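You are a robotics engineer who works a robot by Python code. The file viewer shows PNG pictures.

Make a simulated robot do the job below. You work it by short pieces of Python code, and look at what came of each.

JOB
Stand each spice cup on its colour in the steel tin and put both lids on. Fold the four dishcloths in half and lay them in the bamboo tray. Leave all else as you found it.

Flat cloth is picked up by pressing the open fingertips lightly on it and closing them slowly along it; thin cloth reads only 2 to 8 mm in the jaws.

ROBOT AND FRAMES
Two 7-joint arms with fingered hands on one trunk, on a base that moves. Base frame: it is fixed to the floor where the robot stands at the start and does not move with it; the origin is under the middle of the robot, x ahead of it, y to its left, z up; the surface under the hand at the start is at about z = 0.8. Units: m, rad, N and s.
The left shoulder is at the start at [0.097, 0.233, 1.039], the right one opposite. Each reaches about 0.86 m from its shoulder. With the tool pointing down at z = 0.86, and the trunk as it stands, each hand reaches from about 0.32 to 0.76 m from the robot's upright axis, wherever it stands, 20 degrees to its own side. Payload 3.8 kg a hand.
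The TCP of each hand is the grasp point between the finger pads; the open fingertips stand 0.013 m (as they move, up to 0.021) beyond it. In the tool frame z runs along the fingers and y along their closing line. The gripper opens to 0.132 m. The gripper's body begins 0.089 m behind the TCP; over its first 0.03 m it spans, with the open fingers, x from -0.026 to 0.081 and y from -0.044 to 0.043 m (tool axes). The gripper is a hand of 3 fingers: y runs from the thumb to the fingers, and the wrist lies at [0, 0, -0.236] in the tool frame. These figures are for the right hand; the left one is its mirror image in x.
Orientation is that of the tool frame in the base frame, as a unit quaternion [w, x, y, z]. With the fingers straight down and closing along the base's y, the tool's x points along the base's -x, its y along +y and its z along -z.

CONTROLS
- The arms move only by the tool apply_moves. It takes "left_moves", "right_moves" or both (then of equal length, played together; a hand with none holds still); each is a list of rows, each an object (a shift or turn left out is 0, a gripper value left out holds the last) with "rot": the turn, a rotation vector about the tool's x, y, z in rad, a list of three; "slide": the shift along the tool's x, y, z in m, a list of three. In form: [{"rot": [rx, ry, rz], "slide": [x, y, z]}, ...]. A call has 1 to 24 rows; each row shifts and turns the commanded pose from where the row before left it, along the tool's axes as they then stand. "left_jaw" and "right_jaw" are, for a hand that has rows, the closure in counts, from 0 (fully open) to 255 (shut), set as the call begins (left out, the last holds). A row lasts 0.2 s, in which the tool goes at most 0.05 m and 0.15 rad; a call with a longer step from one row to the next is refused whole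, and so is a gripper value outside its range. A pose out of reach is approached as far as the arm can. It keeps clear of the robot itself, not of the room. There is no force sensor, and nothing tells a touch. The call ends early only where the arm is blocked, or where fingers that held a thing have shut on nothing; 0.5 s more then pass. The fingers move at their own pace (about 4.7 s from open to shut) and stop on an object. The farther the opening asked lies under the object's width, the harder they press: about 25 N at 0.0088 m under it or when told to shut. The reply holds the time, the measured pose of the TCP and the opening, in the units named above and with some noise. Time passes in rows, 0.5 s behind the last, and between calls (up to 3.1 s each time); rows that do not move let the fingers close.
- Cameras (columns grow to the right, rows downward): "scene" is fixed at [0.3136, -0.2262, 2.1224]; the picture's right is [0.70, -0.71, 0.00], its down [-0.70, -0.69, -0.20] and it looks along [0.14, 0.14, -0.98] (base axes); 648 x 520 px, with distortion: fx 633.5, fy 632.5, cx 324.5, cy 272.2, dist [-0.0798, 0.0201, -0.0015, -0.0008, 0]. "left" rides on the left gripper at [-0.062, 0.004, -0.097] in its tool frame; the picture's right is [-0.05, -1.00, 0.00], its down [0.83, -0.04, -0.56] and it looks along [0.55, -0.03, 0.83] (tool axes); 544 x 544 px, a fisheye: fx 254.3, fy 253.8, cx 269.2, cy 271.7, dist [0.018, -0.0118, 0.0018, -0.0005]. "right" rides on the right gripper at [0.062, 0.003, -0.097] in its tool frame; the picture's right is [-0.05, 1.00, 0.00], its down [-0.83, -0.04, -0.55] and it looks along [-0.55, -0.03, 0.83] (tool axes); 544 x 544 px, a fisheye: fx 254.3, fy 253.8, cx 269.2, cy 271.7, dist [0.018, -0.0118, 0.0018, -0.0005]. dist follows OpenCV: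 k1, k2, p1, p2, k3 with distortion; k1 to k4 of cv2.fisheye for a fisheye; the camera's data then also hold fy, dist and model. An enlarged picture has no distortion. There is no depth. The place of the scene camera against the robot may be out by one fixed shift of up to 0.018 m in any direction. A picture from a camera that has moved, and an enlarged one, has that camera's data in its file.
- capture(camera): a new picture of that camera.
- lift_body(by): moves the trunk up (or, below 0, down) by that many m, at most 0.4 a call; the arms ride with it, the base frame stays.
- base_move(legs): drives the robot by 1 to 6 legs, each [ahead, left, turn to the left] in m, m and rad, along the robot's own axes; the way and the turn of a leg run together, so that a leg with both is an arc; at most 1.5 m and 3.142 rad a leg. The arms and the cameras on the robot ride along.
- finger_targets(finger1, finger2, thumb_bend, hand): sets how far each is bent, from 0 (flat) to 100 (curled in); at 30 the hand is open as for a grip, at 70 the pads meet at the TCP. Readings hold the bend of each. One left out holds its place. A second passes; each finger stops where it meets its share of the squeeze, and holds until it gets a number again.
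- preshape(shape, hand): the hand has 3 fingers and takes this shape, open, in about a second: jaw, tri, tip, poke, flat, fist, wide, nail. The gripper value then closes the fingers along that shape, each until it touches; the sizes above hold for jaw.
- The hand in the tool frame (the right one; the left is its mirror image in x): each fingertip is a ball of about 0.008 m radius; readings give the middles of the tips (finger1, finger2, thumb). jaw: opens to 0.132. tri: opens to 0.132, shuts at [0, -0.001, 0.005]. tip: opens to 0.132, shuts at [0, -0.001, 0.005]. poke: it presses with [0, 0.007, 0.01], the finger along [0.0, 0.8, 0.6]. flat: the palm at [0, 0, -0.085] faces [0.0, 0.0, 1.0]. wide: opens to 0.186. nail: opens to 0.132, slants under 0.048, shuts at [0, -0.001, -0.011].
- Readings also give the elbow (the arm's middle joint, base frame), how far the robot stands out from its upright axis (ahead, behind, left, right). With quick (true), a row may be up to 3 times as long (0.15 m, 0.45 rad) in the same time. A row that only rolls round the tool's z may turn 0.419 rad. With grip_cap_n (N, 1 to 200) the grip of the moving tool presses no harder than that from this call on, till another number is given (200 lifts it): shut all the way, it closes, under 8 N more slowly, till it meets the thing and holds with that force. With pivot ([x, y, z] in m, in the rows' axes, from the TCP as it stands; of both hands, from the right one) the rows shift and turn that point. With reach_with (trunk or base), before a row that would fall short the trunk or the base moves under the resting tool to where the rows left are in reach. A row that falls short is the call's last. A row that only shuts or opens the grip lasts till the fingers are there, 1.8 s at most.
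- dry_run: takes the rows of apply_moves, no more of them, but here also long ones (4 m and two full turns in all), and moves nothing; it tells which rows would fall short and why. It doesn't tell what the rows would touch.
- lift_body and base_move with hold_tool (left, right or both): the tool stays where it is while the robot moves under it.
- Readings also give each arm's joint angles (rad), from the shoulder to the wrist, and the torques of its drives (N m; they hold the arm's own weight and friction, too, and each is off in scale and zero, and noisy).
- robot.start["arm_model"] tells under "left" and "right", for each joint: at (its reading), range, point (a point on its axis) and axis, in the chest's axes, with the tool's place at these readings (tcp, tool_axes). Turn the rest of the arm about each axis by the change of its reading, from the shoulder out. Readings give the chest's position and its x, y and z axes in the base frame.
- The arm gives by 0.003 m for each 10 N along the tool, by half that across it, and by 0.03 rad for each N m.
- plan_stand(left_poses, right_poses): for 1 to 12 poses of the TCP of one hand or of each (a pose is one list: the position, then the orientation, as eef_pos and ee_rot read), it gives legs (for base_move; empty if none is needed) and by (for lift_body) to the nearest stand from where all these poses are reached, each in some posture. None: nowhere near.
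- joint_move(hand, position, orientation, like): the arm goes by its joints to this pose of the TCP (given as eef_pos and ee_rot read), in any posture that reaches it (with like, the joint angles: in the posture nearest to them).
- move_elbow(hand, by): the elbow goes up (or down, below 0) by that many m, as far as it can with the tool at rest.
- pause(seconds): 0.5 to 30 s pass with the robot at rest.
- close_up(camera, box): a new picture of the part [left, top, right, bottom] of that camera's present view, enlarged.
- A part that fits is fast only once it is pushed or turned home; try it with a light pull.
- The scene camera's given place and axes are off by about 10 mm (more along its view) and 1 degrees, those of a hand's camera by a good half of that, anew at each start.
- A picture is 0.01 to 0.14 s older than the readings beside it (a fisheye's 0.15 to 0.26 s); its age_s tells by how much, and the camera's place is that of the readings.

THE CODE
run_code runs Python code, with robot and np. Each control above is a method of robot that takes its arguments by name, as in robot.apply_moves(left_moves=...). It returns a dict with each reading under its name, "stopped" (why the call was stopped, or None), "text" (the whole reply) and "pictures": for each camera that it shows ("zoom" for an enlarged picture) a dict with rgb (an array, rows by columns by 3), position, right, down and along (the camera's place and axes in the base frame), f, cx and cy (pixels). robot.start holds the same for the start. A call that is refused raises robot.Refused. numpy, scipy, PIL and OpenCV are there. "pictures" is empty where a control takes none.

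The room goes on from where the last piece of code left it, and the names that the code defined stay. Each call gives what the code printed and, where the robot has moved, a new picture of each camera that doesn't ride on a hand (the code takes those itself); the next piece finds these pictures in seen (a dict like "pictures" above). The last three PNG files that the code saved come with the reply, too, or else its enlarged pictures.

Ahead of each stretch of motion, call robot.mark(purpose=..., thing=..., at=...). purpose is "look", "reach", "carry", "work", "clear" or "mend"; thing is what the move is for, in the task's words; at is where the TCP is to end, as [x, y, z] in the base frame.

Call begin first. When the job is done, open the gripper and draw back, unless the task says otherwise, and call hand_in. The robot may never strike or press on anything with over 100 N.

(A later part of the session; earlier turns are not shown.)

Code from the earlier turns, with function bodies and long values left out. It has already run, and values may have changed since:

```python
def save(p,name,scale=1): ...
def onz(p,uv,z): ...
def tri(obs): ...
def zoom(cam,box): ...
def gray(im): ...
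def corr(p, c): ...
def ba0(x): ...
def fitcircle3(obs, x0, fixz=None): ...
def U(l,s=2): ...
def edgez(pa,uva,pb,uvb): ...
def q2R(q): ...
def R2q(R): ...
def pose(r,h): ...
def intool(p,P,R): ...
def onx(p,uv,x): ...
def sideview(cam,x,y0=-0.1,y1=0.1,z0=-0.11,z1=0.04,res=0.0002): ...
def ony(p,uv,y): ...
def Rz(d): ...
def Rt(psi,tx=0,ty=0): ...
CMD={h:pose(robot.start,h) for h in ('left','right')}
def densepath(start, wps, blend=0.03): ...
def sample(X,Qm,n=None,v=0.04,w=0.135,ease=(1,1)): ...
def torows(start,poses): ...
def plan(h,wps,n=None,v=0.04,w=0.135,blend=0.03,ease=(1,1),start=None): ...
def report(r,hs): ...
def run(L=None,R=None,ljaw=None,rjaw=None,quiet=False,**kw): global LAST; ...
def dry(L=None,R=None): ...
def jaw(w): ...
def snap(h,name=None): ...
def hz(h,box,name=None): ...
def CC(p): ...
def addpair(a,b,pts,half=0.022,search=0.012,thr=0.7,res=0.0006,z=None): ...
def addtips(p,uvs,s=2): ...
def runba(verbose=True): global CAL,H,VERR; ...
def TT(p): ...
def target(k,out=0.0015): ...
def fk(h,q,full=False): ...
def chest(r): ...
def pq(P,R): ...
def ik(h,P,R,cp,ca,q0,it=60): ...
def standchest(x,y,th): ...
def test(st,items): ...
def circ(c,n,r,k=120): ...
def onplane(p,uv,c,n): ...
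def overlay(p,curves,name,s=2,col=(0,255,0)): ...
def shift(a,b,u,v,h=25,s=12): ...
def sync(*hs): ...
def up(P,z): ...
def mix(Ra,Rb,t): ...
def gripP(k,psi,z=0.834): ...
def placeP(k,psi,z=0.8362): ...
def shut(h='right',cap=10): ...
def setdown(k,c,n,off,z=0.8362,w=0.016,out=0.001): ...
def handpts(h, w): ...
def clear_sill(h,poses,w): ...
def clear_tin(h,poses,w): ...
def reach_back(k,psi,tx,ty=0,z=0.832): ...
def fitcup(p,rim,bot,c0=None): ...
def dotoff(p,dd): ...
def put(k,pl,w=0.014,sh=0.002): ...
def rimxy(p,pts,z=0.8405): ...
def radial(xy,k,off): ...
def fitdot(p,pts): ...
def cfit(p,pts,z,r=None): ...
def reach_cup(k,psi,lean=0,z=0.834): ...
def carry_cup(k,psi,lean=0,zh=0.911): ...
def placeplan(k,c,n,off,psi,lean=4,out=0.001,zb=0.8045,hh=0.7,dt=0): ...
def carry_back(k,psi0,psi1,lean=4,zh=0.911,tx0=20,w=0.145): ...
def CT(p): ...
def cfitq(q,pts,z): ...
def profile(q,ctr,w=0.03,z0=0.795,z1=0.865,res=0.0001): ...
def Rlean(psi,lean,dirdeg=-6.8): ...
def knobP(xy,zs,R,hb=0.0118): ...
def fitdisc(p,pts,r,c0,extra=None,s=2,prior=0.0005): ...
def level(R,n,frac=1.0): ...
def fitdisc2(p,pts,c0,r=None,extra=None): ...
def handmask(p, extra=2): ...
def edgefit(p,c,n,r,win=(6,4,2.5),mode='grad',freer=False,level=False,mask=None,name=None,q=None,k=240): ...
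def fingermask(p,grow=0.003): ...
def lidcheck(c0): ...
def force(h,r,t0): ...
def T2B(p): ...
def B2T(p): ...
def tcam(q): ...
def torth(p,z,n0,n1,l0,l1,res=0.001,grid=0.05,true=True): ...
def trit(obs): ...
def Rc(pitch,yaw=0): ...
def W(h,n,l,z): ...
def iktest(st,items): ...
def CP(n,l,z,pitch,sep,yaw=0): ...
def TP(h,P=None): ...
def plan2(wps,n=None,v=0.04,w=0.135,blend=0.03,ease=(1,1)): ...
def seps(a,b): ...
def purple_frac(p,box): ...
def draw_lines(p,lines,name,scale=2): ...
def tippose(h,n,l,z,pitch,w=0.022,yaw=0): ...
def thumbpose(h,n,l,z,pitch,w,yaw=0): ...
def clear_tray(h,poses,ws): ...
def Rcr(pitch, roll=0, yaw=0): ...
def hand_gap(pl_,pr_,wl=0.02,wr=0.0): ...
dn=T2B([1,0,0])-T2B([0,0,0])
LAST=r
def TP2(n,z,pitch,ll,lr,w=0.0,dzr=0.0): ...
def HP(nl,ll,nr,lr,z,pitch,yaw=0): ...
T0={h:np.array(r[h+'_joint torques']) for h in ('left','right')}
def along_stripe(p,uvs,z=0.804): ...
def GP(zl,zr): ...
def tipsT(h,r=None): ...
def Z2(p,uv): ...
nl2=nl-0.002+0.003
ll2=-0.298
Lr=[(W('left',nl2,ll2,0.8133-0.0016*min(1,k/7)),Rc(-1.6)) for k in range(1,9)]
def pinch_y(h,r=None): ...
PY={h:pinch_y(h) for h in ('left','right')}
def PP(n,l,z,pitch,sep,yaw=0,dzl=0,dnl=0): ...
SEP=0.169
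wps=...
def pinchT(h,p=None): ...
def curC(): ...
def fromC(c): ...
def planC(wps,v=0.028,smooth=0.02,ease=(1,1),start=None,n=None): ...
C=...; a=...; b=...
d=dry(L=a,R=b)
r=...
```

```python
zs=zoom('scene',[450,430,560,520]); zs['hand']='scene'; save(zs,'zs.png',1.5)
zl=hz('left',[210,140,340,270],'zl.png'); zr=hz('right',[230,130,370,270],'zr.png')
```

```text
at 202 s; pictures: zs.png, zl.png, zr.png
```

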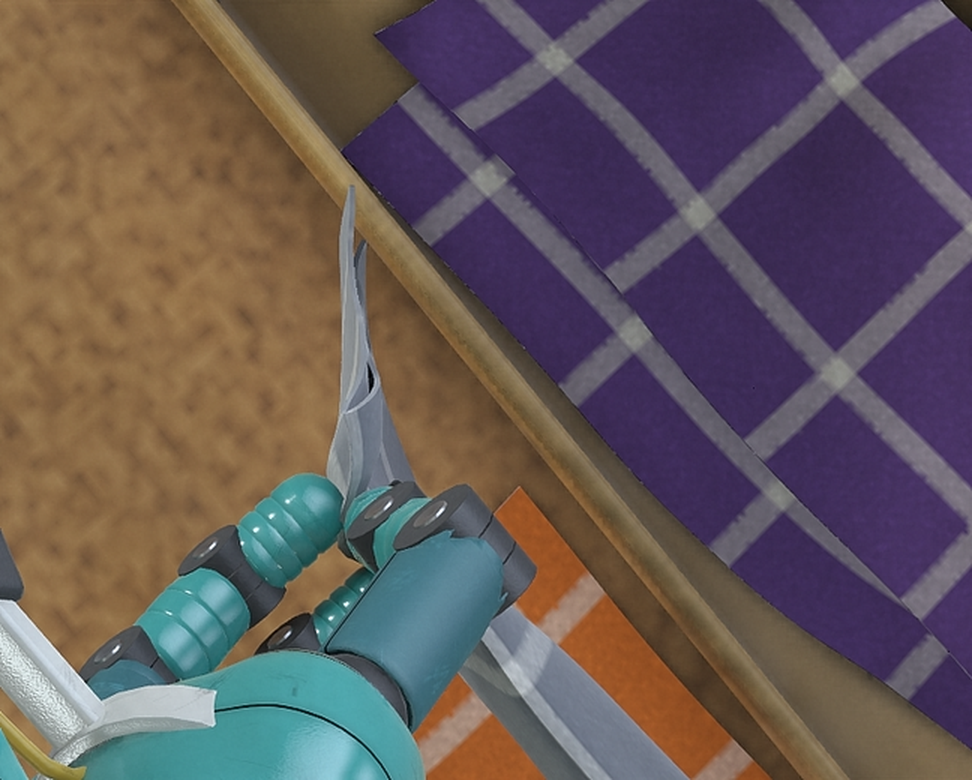

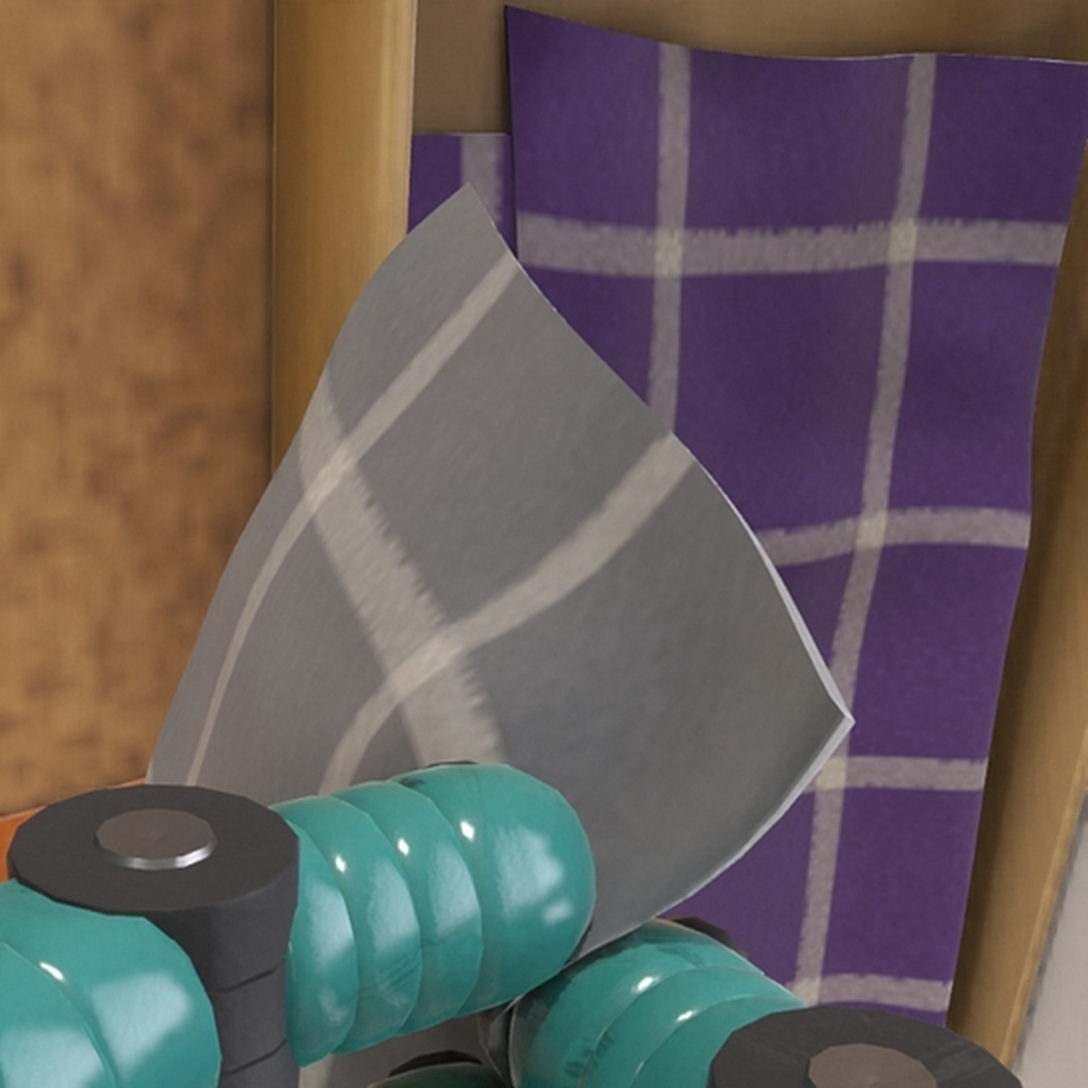

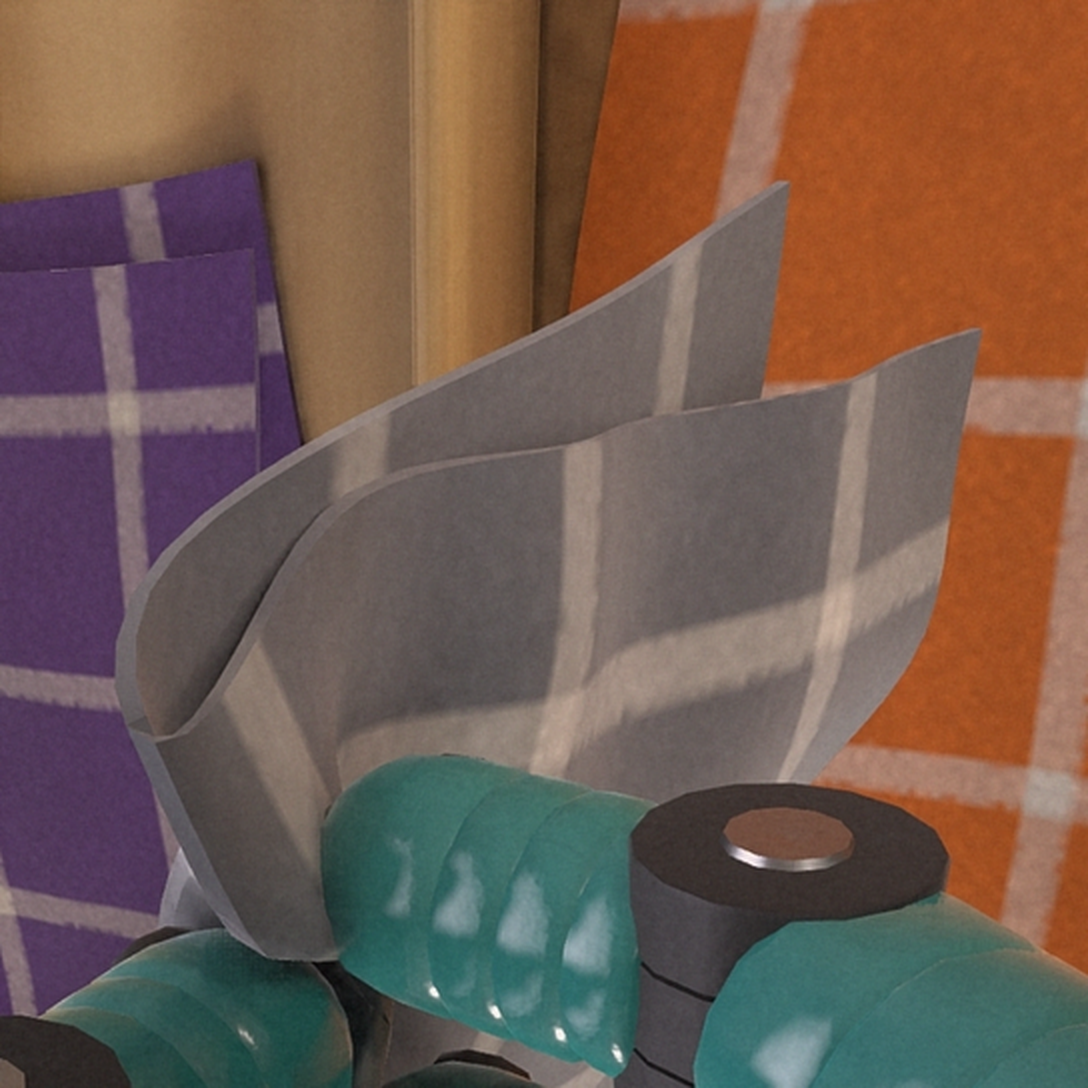

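```python
X,e=tri([(tcam(CC(zl)),U([(470,183)])),(tcam(CC(zs)),U([(351,185)],1.5))]); print(X.round(4),e)
X,e=tri([(tcam(CC(zl)),U([(853,720)])),(tcam(CC(zs)),U([(345,412)],1.5))]); print(X.round(4),e)
for z in (0.83,0.84,0.85): print(onz(tcam(CC(zr)),U([(787,183),(979,329)]),z).round(3).tolist())
X,e=tri([(tcam(CC(zl)),U([(507,6)])),(tcam(CC(zs)),U([(375,33)],1.5))]); print('purple top corner',X.round(4),e)
```

```text
[ 0.5142 -0.4399  0.8422] [0.0017614933007480576, 0.0017614933007482464]
[ 0.4643 -0.4496  0.9641] [0.002255368411389818, 0.0022553684113899076]
[[0.465, -0.682, 0.83], [0.442, -0.668, 0.83]]
[[0.462, -0.683, 0.84], [0.44, -0.67, 0.84]]
[[0.458, -0.684, 0.85], [0.438, -0.672, 0.85]]
purple top corner [ 0.5494 -0.426   0.7953] [0.0016726090962353233, 0.001672609096235135]
at 202 s; pictures: none, as the robot has not moved
```

```python
PY={h:pinch_y(h) for h in ('left','right')}
LC=-0.5615
a,b,C=planC([(0.438,LC,0.928,33,SEP,-0.022),(0.48,LC,0.917,34,SEP,-0.014),(0.545,LC,0.890,35,SEP,-0.004),(0.583,LC,0.864,36,SEP,0),(0.598,LC,0.849,36,SEP,0)],v=0.021,smooth=0.012)
print(C.round(3)[:,:6]); cs=np.r_[clear_sill('left',a,0.01),clear_sill('right',b,0.01)]; ct=np.r_[clear_tray('left',a,[0.02]*len(a)),clear_tray('right',b,[0.02]*len(b))]
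print(cs.min(),ct.min()); d=dry(L=a,R=b)
if 'every row' in d['text'] and cs.min()>14 and ct.min()>8:
    robot.mark(purpose='carry',thing='grey dishcloth (lay it folded in the bamboo tray)',at=a[-1][0].round(3).tolist())
    r=run(L=a,R=b)
    pl=snap('left','l.png'); pr=snap('right','r.png')
```

```text
[[ 0.445 -0.562  0.95  33.     0.169 -0.006]
 [ 0.44  -0.562  0.933 33.004  0.169 -0.018]
 [ 0.452 -0.562  0.924 33.336  0.169 -0.019]
 [ 0.472 -0.562  0.919 33.804  0.169 -0.016]
 [ 0.491 -0.562  0.912 34.167  0.169 -0.012]
 [ 0.51  -0.562  0.905 34.456  0.169 -0.009]
 [ 0.528 -0.562  0.897 34.744  0.169 -0.007]
 [ 0.547 -0.562  0.889 35.056  0.169 -0.004]
 [ 0.564 -0.562  0.877 35.491  0.169 -0.002]
 [ 0.58  -0.562  0.866 35.918  0.169 -0.   ]
 [ 0.592 -0.562  0.855 36.     0.169  0.   ]
 [ 0.598 -0.562  0.849 36.     0.169  0.   ]]
21 10
every row is in reach
left fingertips at the last pose, as now bent (base frame): [[0.537, -0.532, 0.841], [0.535, -0.556, 0.84], [0.545, -0.545, 0.848]]
right fingertips at the last pose, as now bent (base frame): [[0.512, -0.723, 0.842], [0.514, -0.699, 0.841], [0.524, -0.712, 0.853]]
12 rows
left pos [ 0.5309 -0.5434  0.8406] err [-0.0004  0.0001  0.0004] rerr [-0.004  0.005 -0.002] w 0.0049 q [2.121, 0.717, -1.449, 1.618, -2.1, 1.344, 1.461]
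right pos [ 0.5237 -0.7122  0.8551] err [ 0.0005  0.0004 -0.0001] rerr [0.001 0.005 0.003] w 0.0056 q [2.079, 1.171, -1.477, 1.824, 1.11, -1.185, -1.873]
t 204.8 stopped None chest [-0.0606, -0.4771, 1.0298]
at 205 s; pictures: scene, l.png, r.png
```

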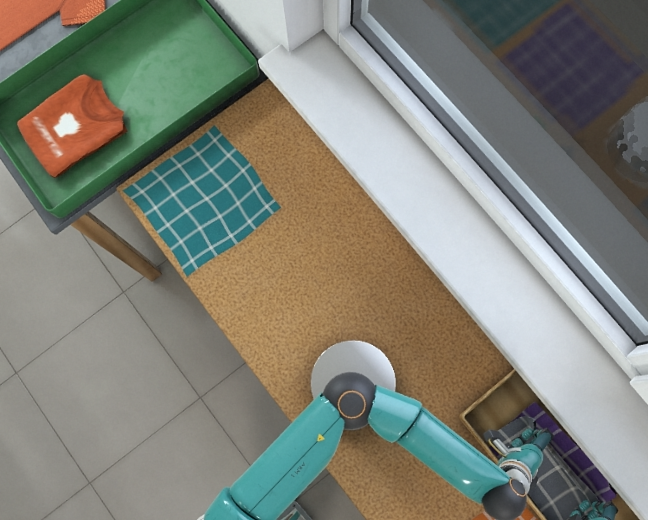

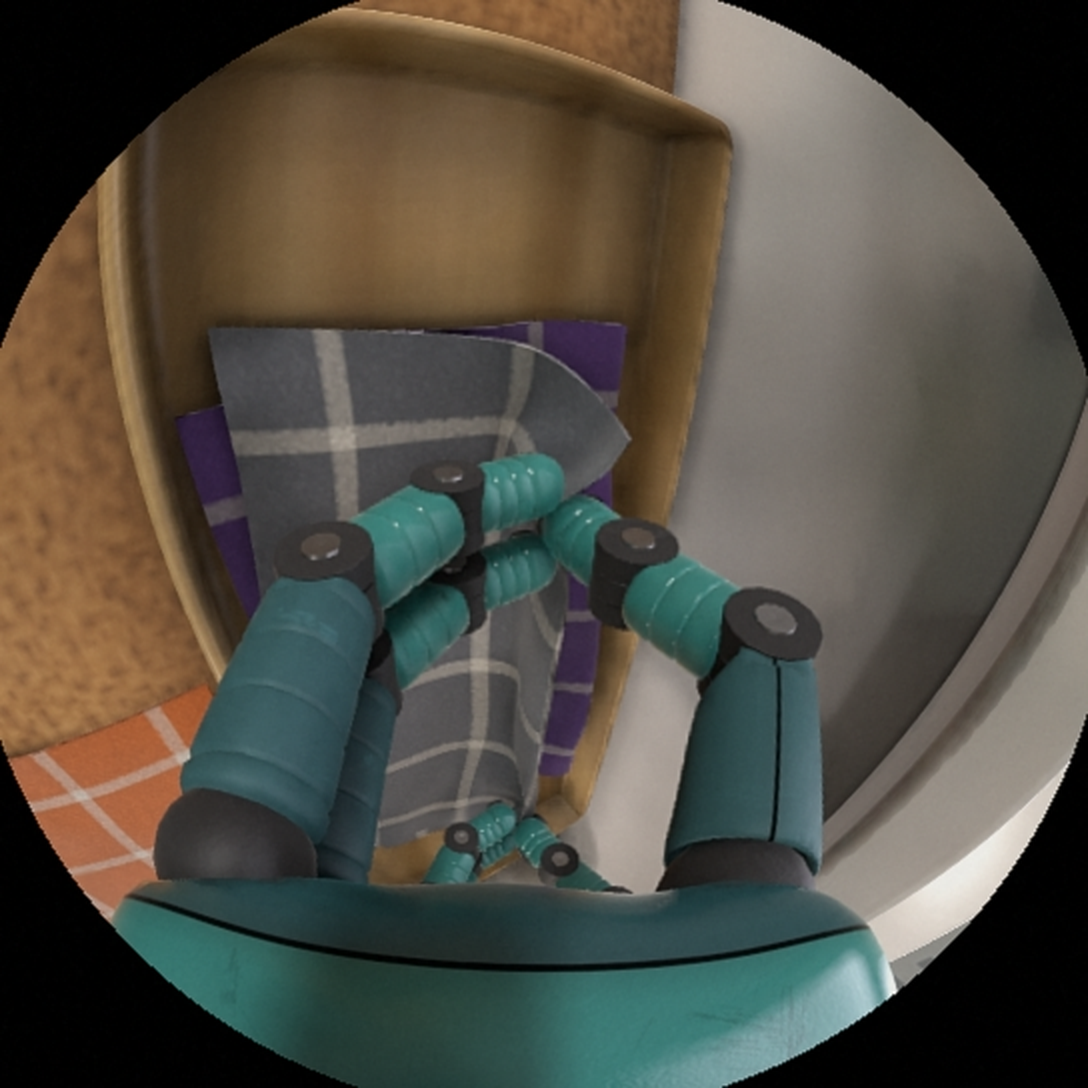

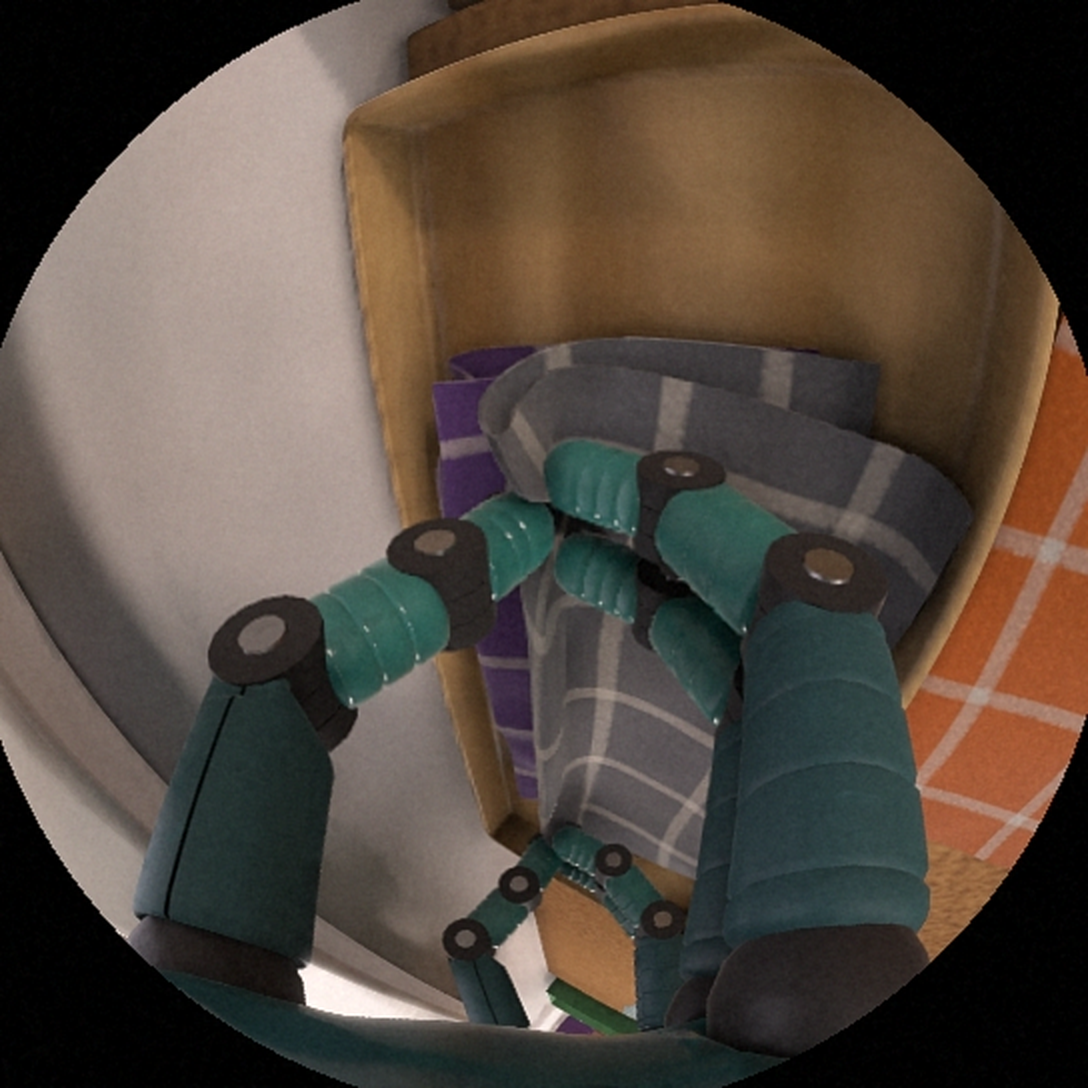

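```python
for nm,p,uv in [('L top',pl,(209,328)),('R top',pr,(973,517)),('R bot',pr,(880,365)),('R stripe top',pr,(893,450)),('R stripe bot',pr,(775,350)),('R stripe2 top',pr,(677,380)),('R stripe2 bot',pr,(560,350))]:
    for z in (0.810,0.816,0.824):
        print(nm,z,np.round(onz(tcam(CT(p)),U([uv]),z)[0],4),end='; ')
    print()
zs=zoom('scene',[470,400,630,520]); zs['hand']='scene'; save(zs,'zs.png',1.5)
zl=hz('left',[90,130,330,300],'zl.png'); zr=hz('right',[210,130,500,330],'zr.png')
```

```text
L top 0.81 [ 0.5315 -0.4234  0.81  ]; L top 0.816 [ 0.5314 -0.4227  0.816 ]; L top 0.824 [ 0.5313 -0.4218  0.824 ]; 
R top 0.81 [ 0.5098 -0.6566  0.81  ]; R top 0.816 [ 0.5116 -0.6591  0.816 ]; R top 0.824 [ 0.514  -0.6625  0.824 ]; 
R bot 0.81 [ 0.5396 -0.6834  0.81  ]; R bot 0.816 [ 0.5398 -0.6845  0.816 ]; R bot 0.824 [ 0.5401 -0.686   0.824 ]; 
R stripe top 0.81 [ 0.5329 -0.6658  0.81  ]; R stripe top 0.816 [ 0.5335 -0.6679  0.816 ]; R stripe top 0.824 [ 0.5342 -0.6706  0.824 ]; 
R stripe bot 0.81 [ 0.5628 -0.6816  0.81  ]; R stripe bot 0.816 [ 0.5618 -0.6828  0.816 ]; R stripe bot 0.824 [ 0.5604 -0.6844  0.824 ]; 
R stripe2 top 0.81 [ 0.5856 -0.6704  0.81  ]; R stripe2 top 0.816 [ 0.5834 -0.6722  0.816 ]; R stripe2 top 0.824 [ 0.5804 -0.6746  0.824 ]; 
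R stripe2 bot 0.81 [ 0.619 -0.674  0.81 ]; R stripe2 bot 0.816 [ 0.615  -0.6756  0.816 ]; R stripe2 bot 0.824 [ 0.6096 -0.6777  0.824 ];
at 205 s; pictures: zs.png, zl.png, zr.png
```

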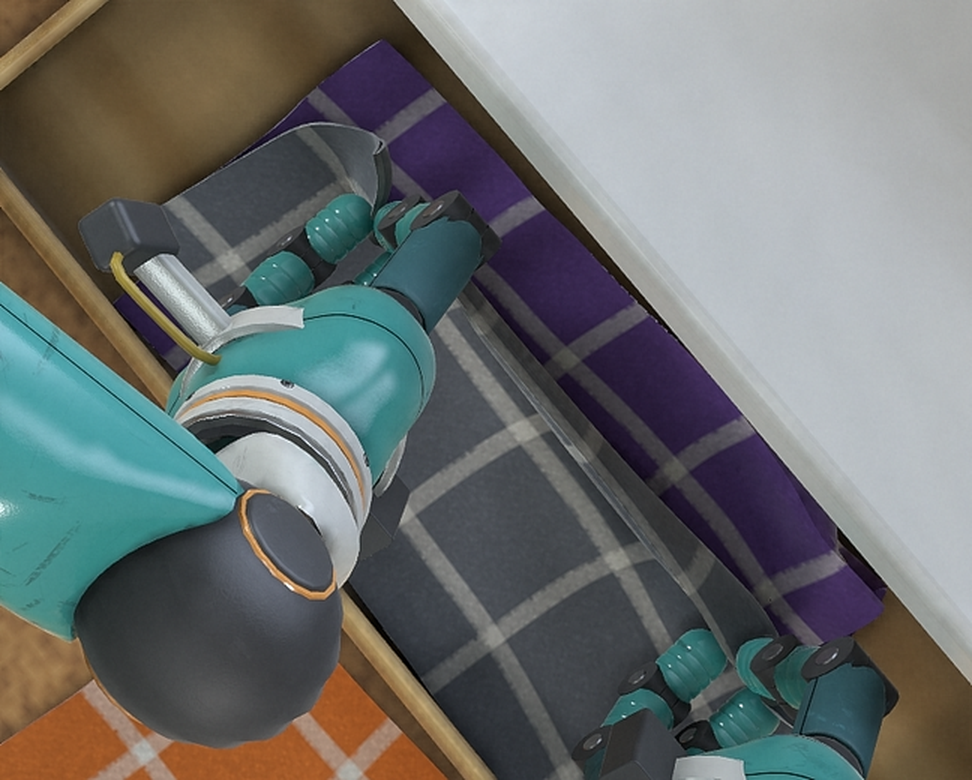

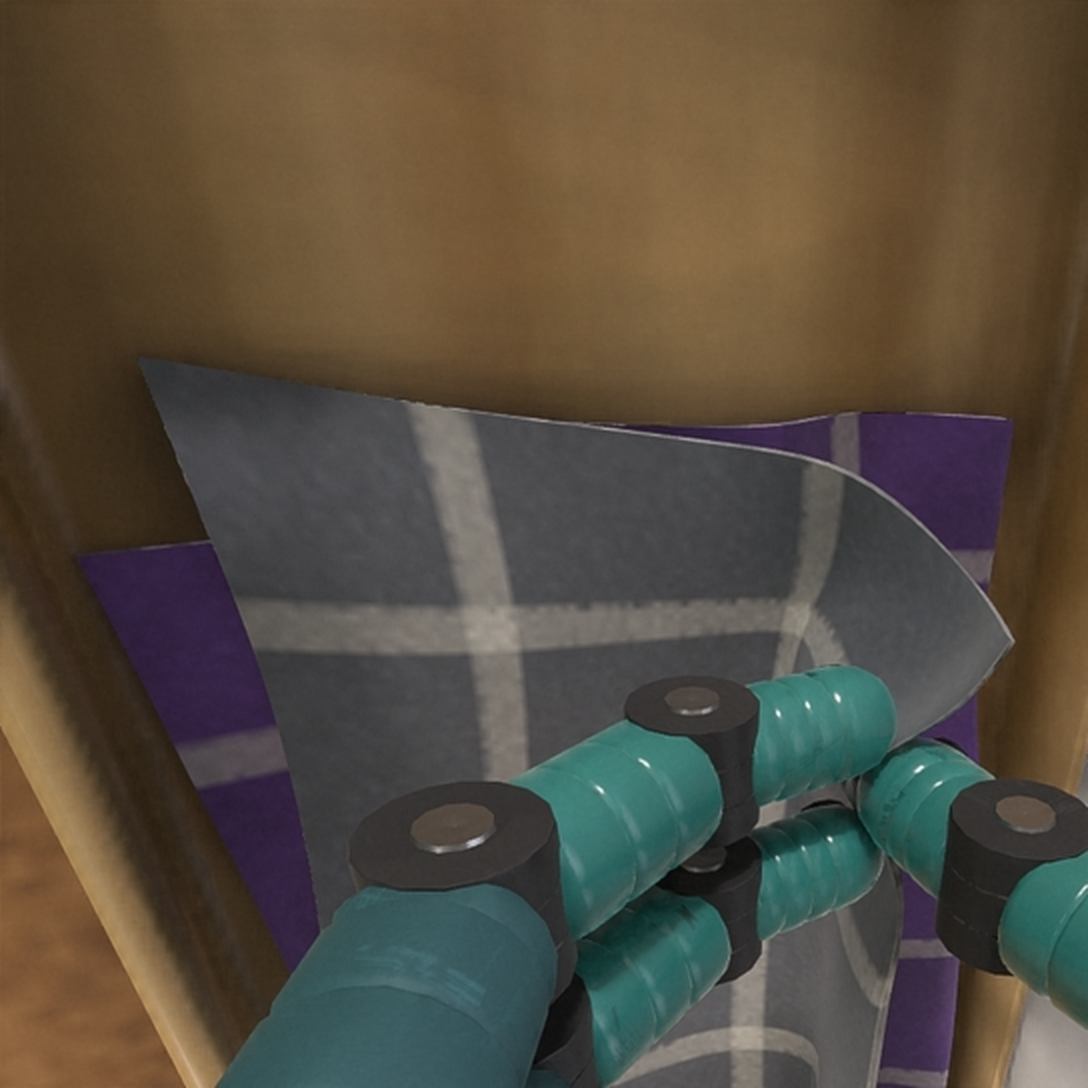

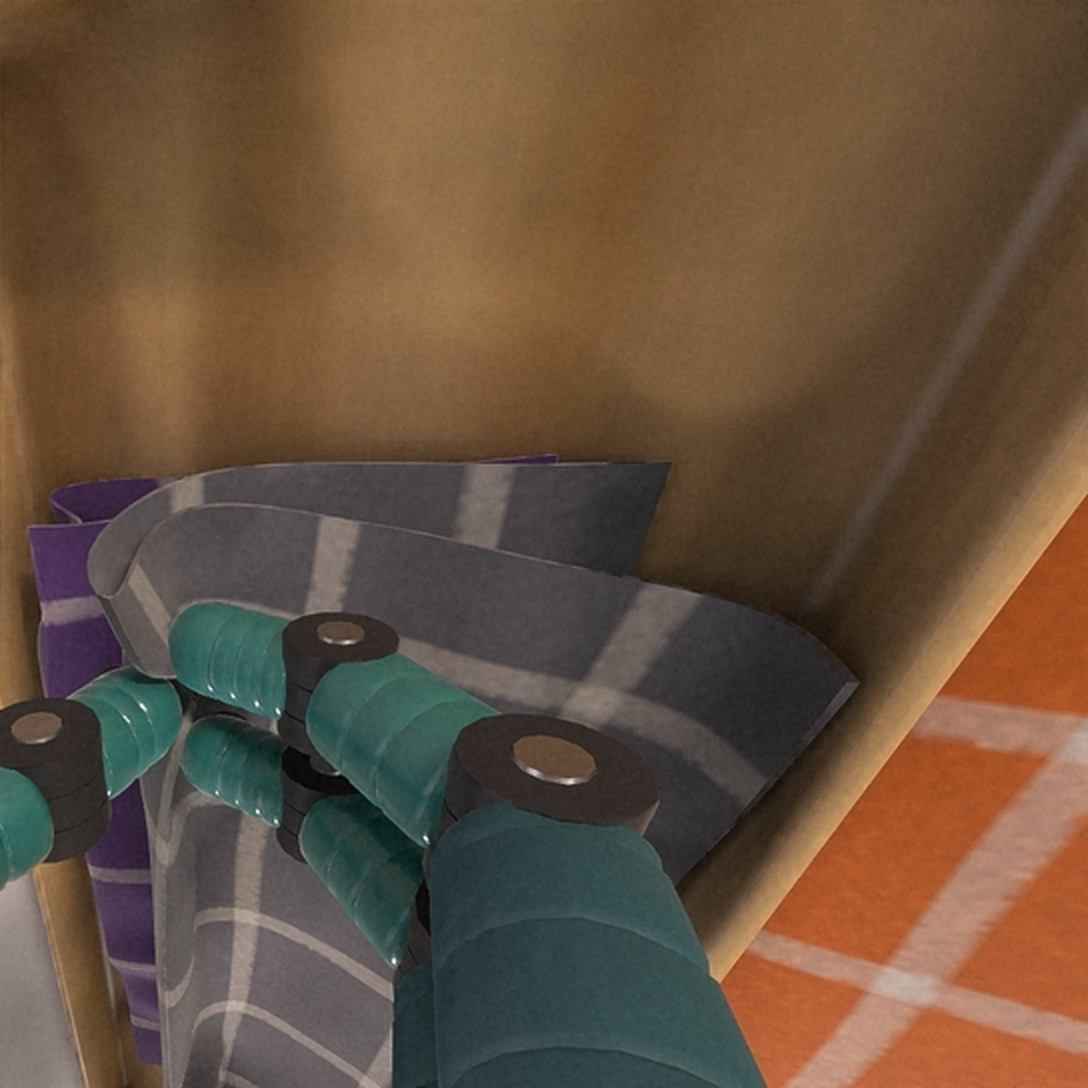

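```python
a,b,C=planC([(0.612,LC-0.002,0.845,39,SEP,-0.008),(0.626,LC-0.004,0.843,42,SEP,-0.018)],v=0.011,smooth=0.004,ease=(0,1))
print(C.round(3)[:,:6]); cs=np.r_[clear_sill('left',a,0.0),clear_sill('right',b,0.0)]; ct=np.r_[clear_tray('left',a,[0.02]*len(a)),clear_tray('right',b,[0.02]*len(b))]
print(cs,ct.min()); d=dry(L=a,R=b)
if 'every row' in d['text'] and cs.min()>=12 and ct.min()>8:
    r=run(L=a,R=b)
    pl=snap('left','l.png'); pr=snap('right','r.png')
```

```text
[[ 0.607 -0.563  0.847 37.849  0.169 -0.005]
 [ 0.615 -0.564  0.845 39.717  0.169 -0.01 ]
 [ 0.622 -0.565  0.844 41.239  0.169 -0.015]
 [ 0.626 -0.566  0.843 42.     0.169 -0.018]]
[42 42 41 41 20 17 14 12] 9
every row is in reach
left fingertips at the last pose, as now bent (base frame): [[0.556, -0.538, 0.835], [0.554, -0.562, 0.834], [0.563, -0.551, 0.843]]
right fingertips at the last pose, as now bent (base frame): [[0.549, -0.731, 0.836], [0.552, -0.708, 0.835], [0.56, -0.721, 0.848]]
4 rows
left pos [ 0.5501 -0.55    0.8333] err [-0.0003 -0.0002 -0.    ] rerr [-0.005  0.005  0.003] w 0.0049 q [2.108, 0.691, -1.499, 1.6, -2.232, 1.293, 1.531]
right pos [ 0.5595 -0.7202  0.8492] err [ 0.0006  0.0007 -0.0007] rerr [ 0.002  0.004 -0.   ] w 0.0055 q [2.037, 1.138, -1.487, 1.749, 0.97, -1.105, -1.85]
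t 205.9 stopped None chest [-0.0605, -0.4775, 1.0309]
at 206 s; pictures: scene, l.png, r.png
```

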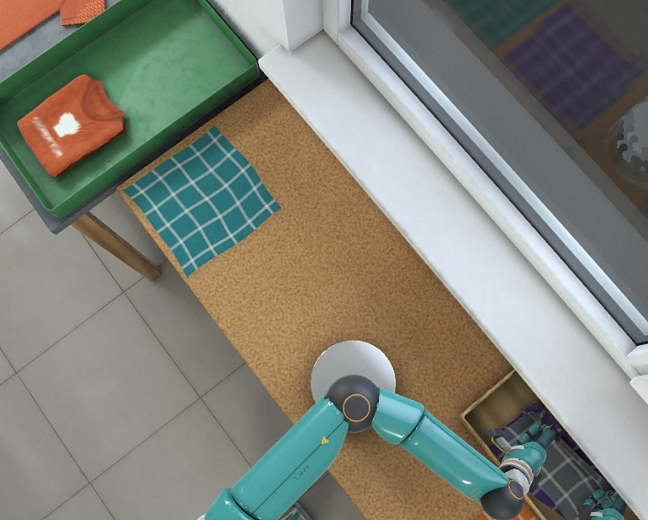

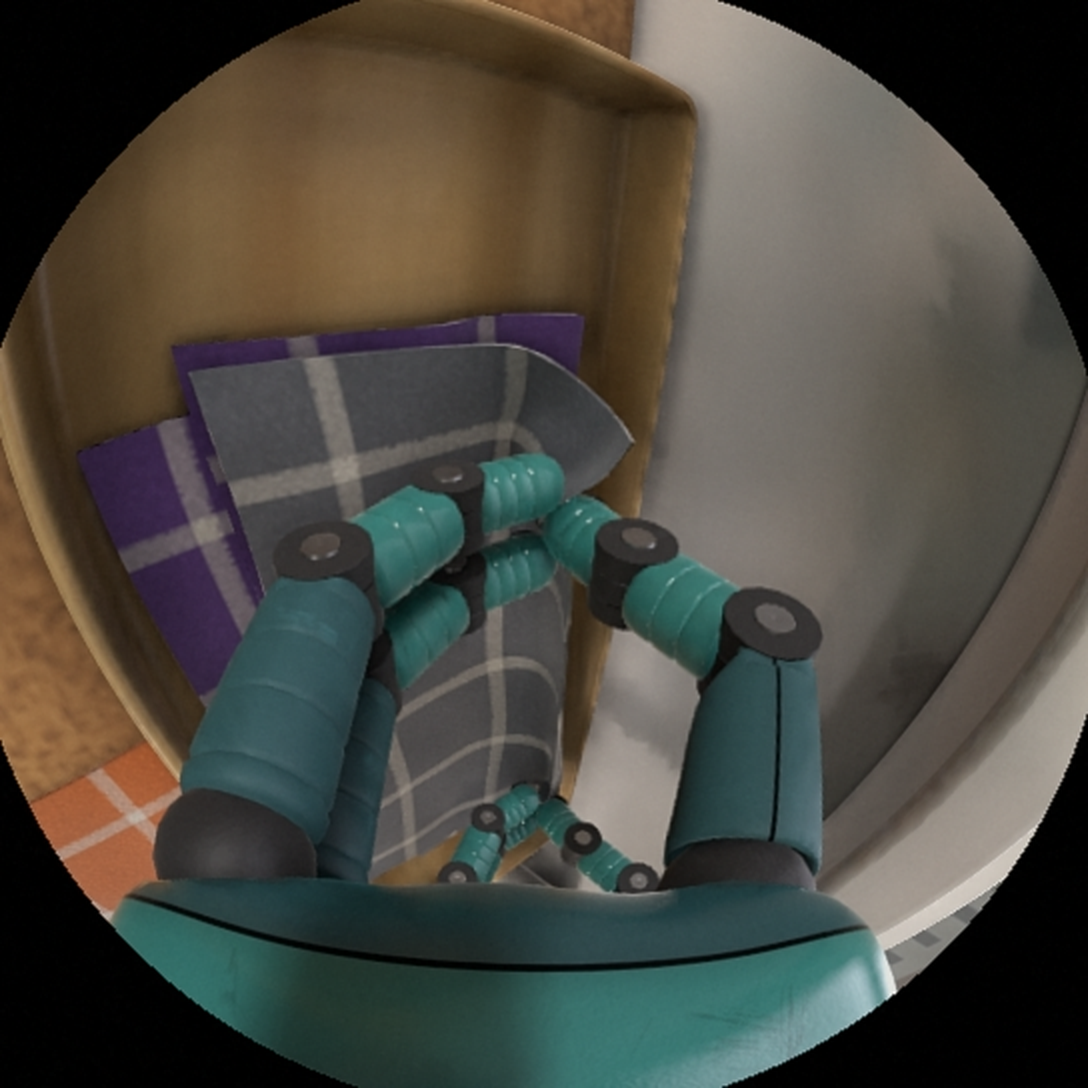

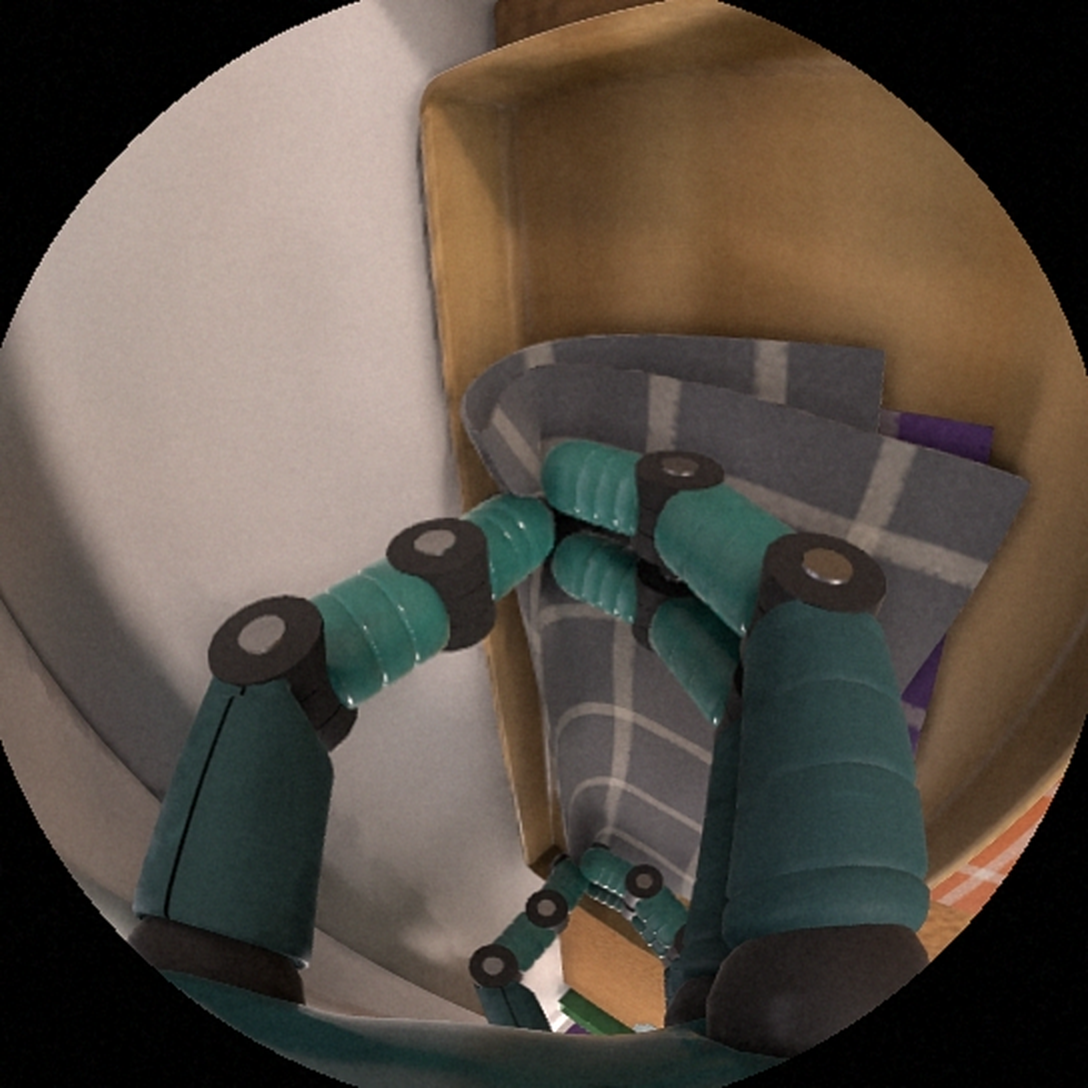

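```python
for nm,p,uv in [('L top',pl,(190,371)),('R top',pr,(1029,484)),('R bot',pr,(884,350)),('R stripe top',pr,(902,440)),('R stripe bot',pr,(770,341)),('R stripe2 top',pr,(666,377)),('R stripe2 bot',pr,(538,346)),('purple Rbot',pr,(992,427)),('purple Ltop',pl,(173,346)),('purple Lbot',pl,(78,455))]:
    for z in (0.810,0.816,0.824):
        print(nm,z,np.round(onz(tcam(CT(p)),U([uv]),z)[0],4),end='; ')
    print()
zs=zoom('scene',[470,400,630,520]); zs['hand']='scene'; save(zs,'zs.png',1.5)
zr=hz('right',[215,150,335,270],'zr.png'); zl=hz('left',[210,330,330,450],'zl.png')
```

```text
L top 0.81 [ 0.5485 -0.4337  0.81  ]; L top 0.816 [ 0.548  -0.4325  0.816 ]; L top 0.824 [ 0.5474 -0.431   0.824 ]; 
R top 0.81 [ 0.5459 -0.6772  0.81  ]; R top 0.816 [ 0.5475 -0.679   0.816 ]; R top 0.824 [ 0.5497 -0.6815  0.824 ]; 
R bot 0.81 [ 0.5802 -0.6924  0.81  ]; R bot 0.816 [ 0.5798 -0.6933  0.816 ]; R bot 0.824 [ 0.5793 -0.6946  0.824 ]; 
R stripe top 0.81 [ 0.5733 -0.6765  0.81  ]; R stripe top 0.816 [ 0.5733 -0.6784  0.816 ]; R stripe top 0.824 [ 0.5733 -0.6809  0.824 ]; 
R stripe bot 0.81 [ 0.6029 -0.689   0.81  ]; R stripe bot 0.816 [ 0.6012 -0.6902  0.816 ]; R stripe bot 0.824 [ 0.5988 -0.6917  0.824 ]; 
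R stripe2 top 0.81 [ 0.6262 -0.6767  0.81  ]; R stripe2 top 0.816 [ 0.6231 -0.6786  0.816 ]; R stripe2 top 0.824 [ 0.6189 -0.6811  0.824 ]; 
R stripe2 bot 0.81 [ 0.6645 -0.6792  0.81  ]; R stripe2 bot 0.816 [ 0.6591 -0.681   0.816 ]; R stripe2 bot 0.824 [ 0.6519 -0.6833  0.824 ]; 
purple Rbot 0.81 [ 0.5567 -0.6847  0.81  ]; purple Rbot 0.816 [ 0.5577 -0.6861  0.816 ]; purple Rbot 0.824 [ 0.559 -0.688  0.824]; 
purple Ltop 0.81 [ 0.5459 -0.4281  0.81  ]; purple Ltop 0.816 [ 0.5456 -0.4273  0.816 ]; purple Ltop 0.824 [ 0.5452 -0.4261  0.824 ]; 
purple Lbot 0.81 [ 0.5228 -0.4426  0.81  ]; purple Lbot 0.816 [ 0.5239 -0.441   0.816 ]; purple Lbot 0.824 [ 0.5252 -0.4387  0.824 ];
at 206 s; pictures: zs.png, zr.png, zl.png
```

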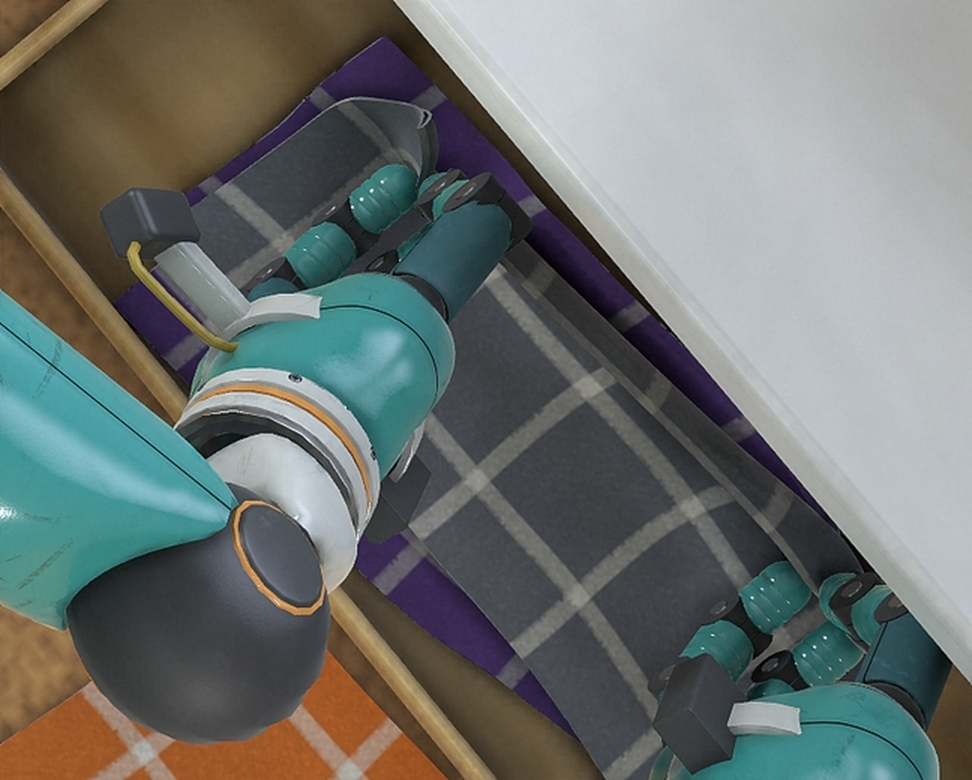

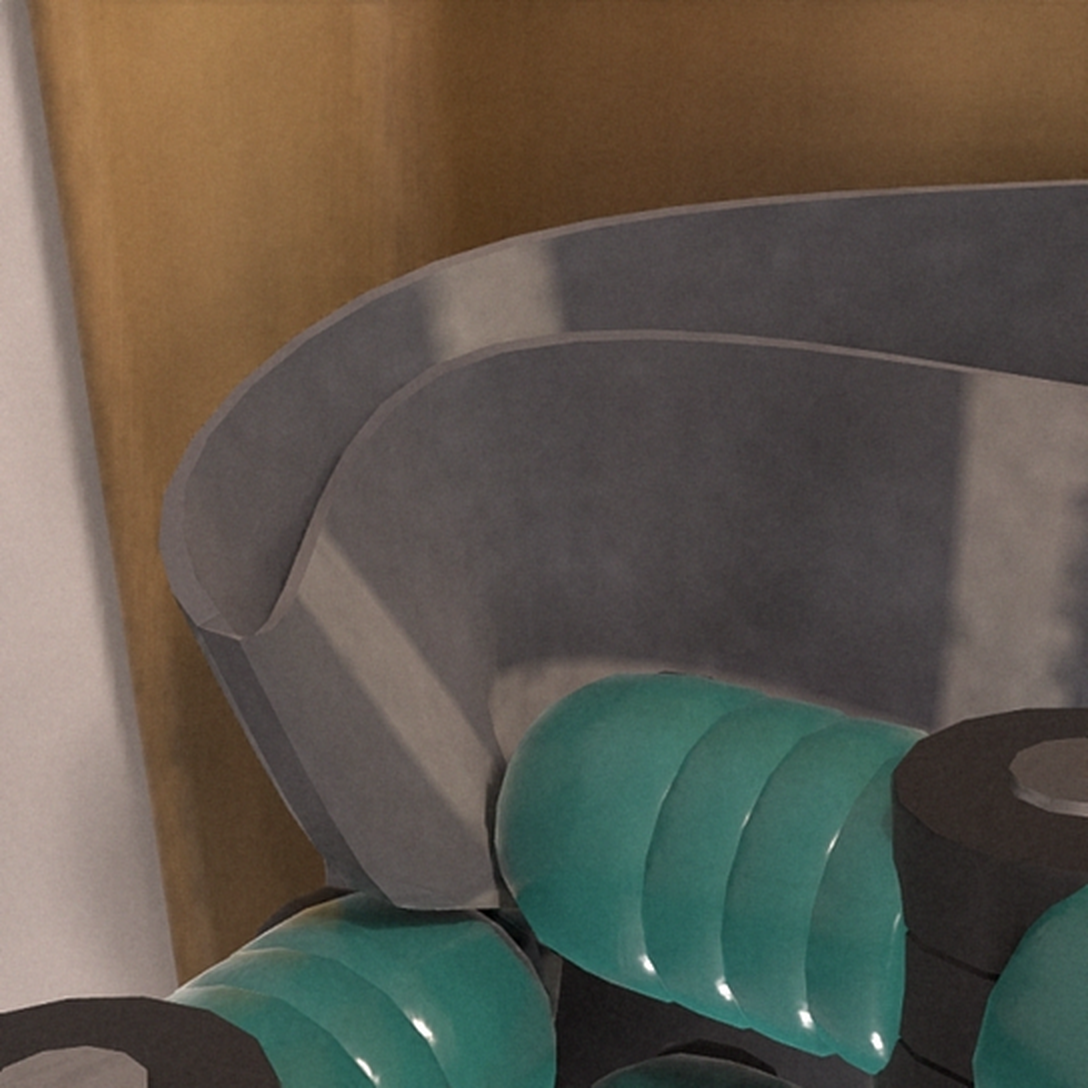

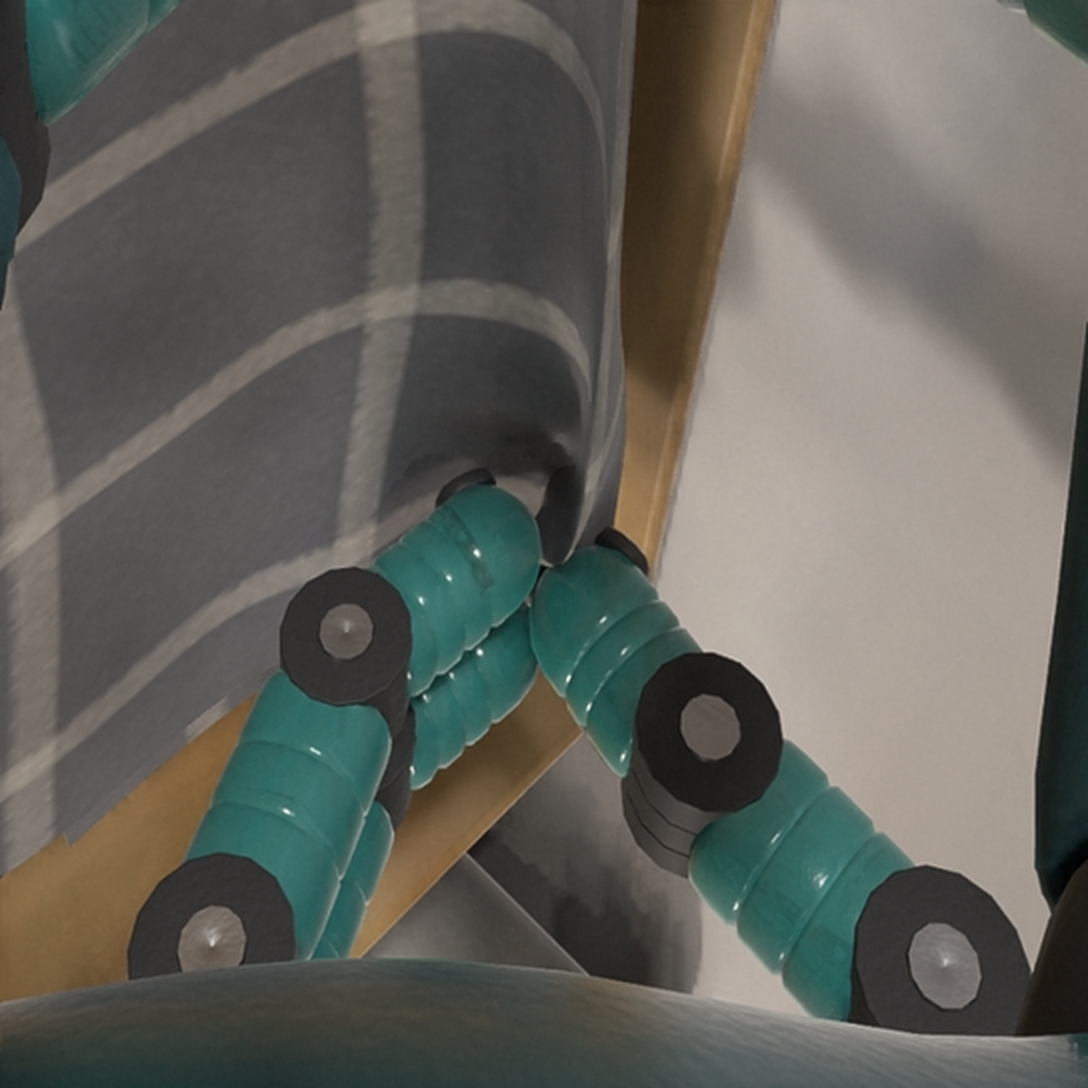

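```python
zs=zoom('scene',[530,430,620,510]); zs['hand']='scene'; save(zs,'zs.png',1.7)
zr=hz('right',[230,280,370,450],'zr.png'); zl=hz('left',[190,270,330,420],'zl.png')
print(zr['rgb'].shape,zl['rgb'].shape,zs['rgb'].shape)
```

```text
(544, 544, 3) (544, 544, 3) (520, 648, 3)
at 206 s; pictures: zs.png, zr.png, zl.png
```

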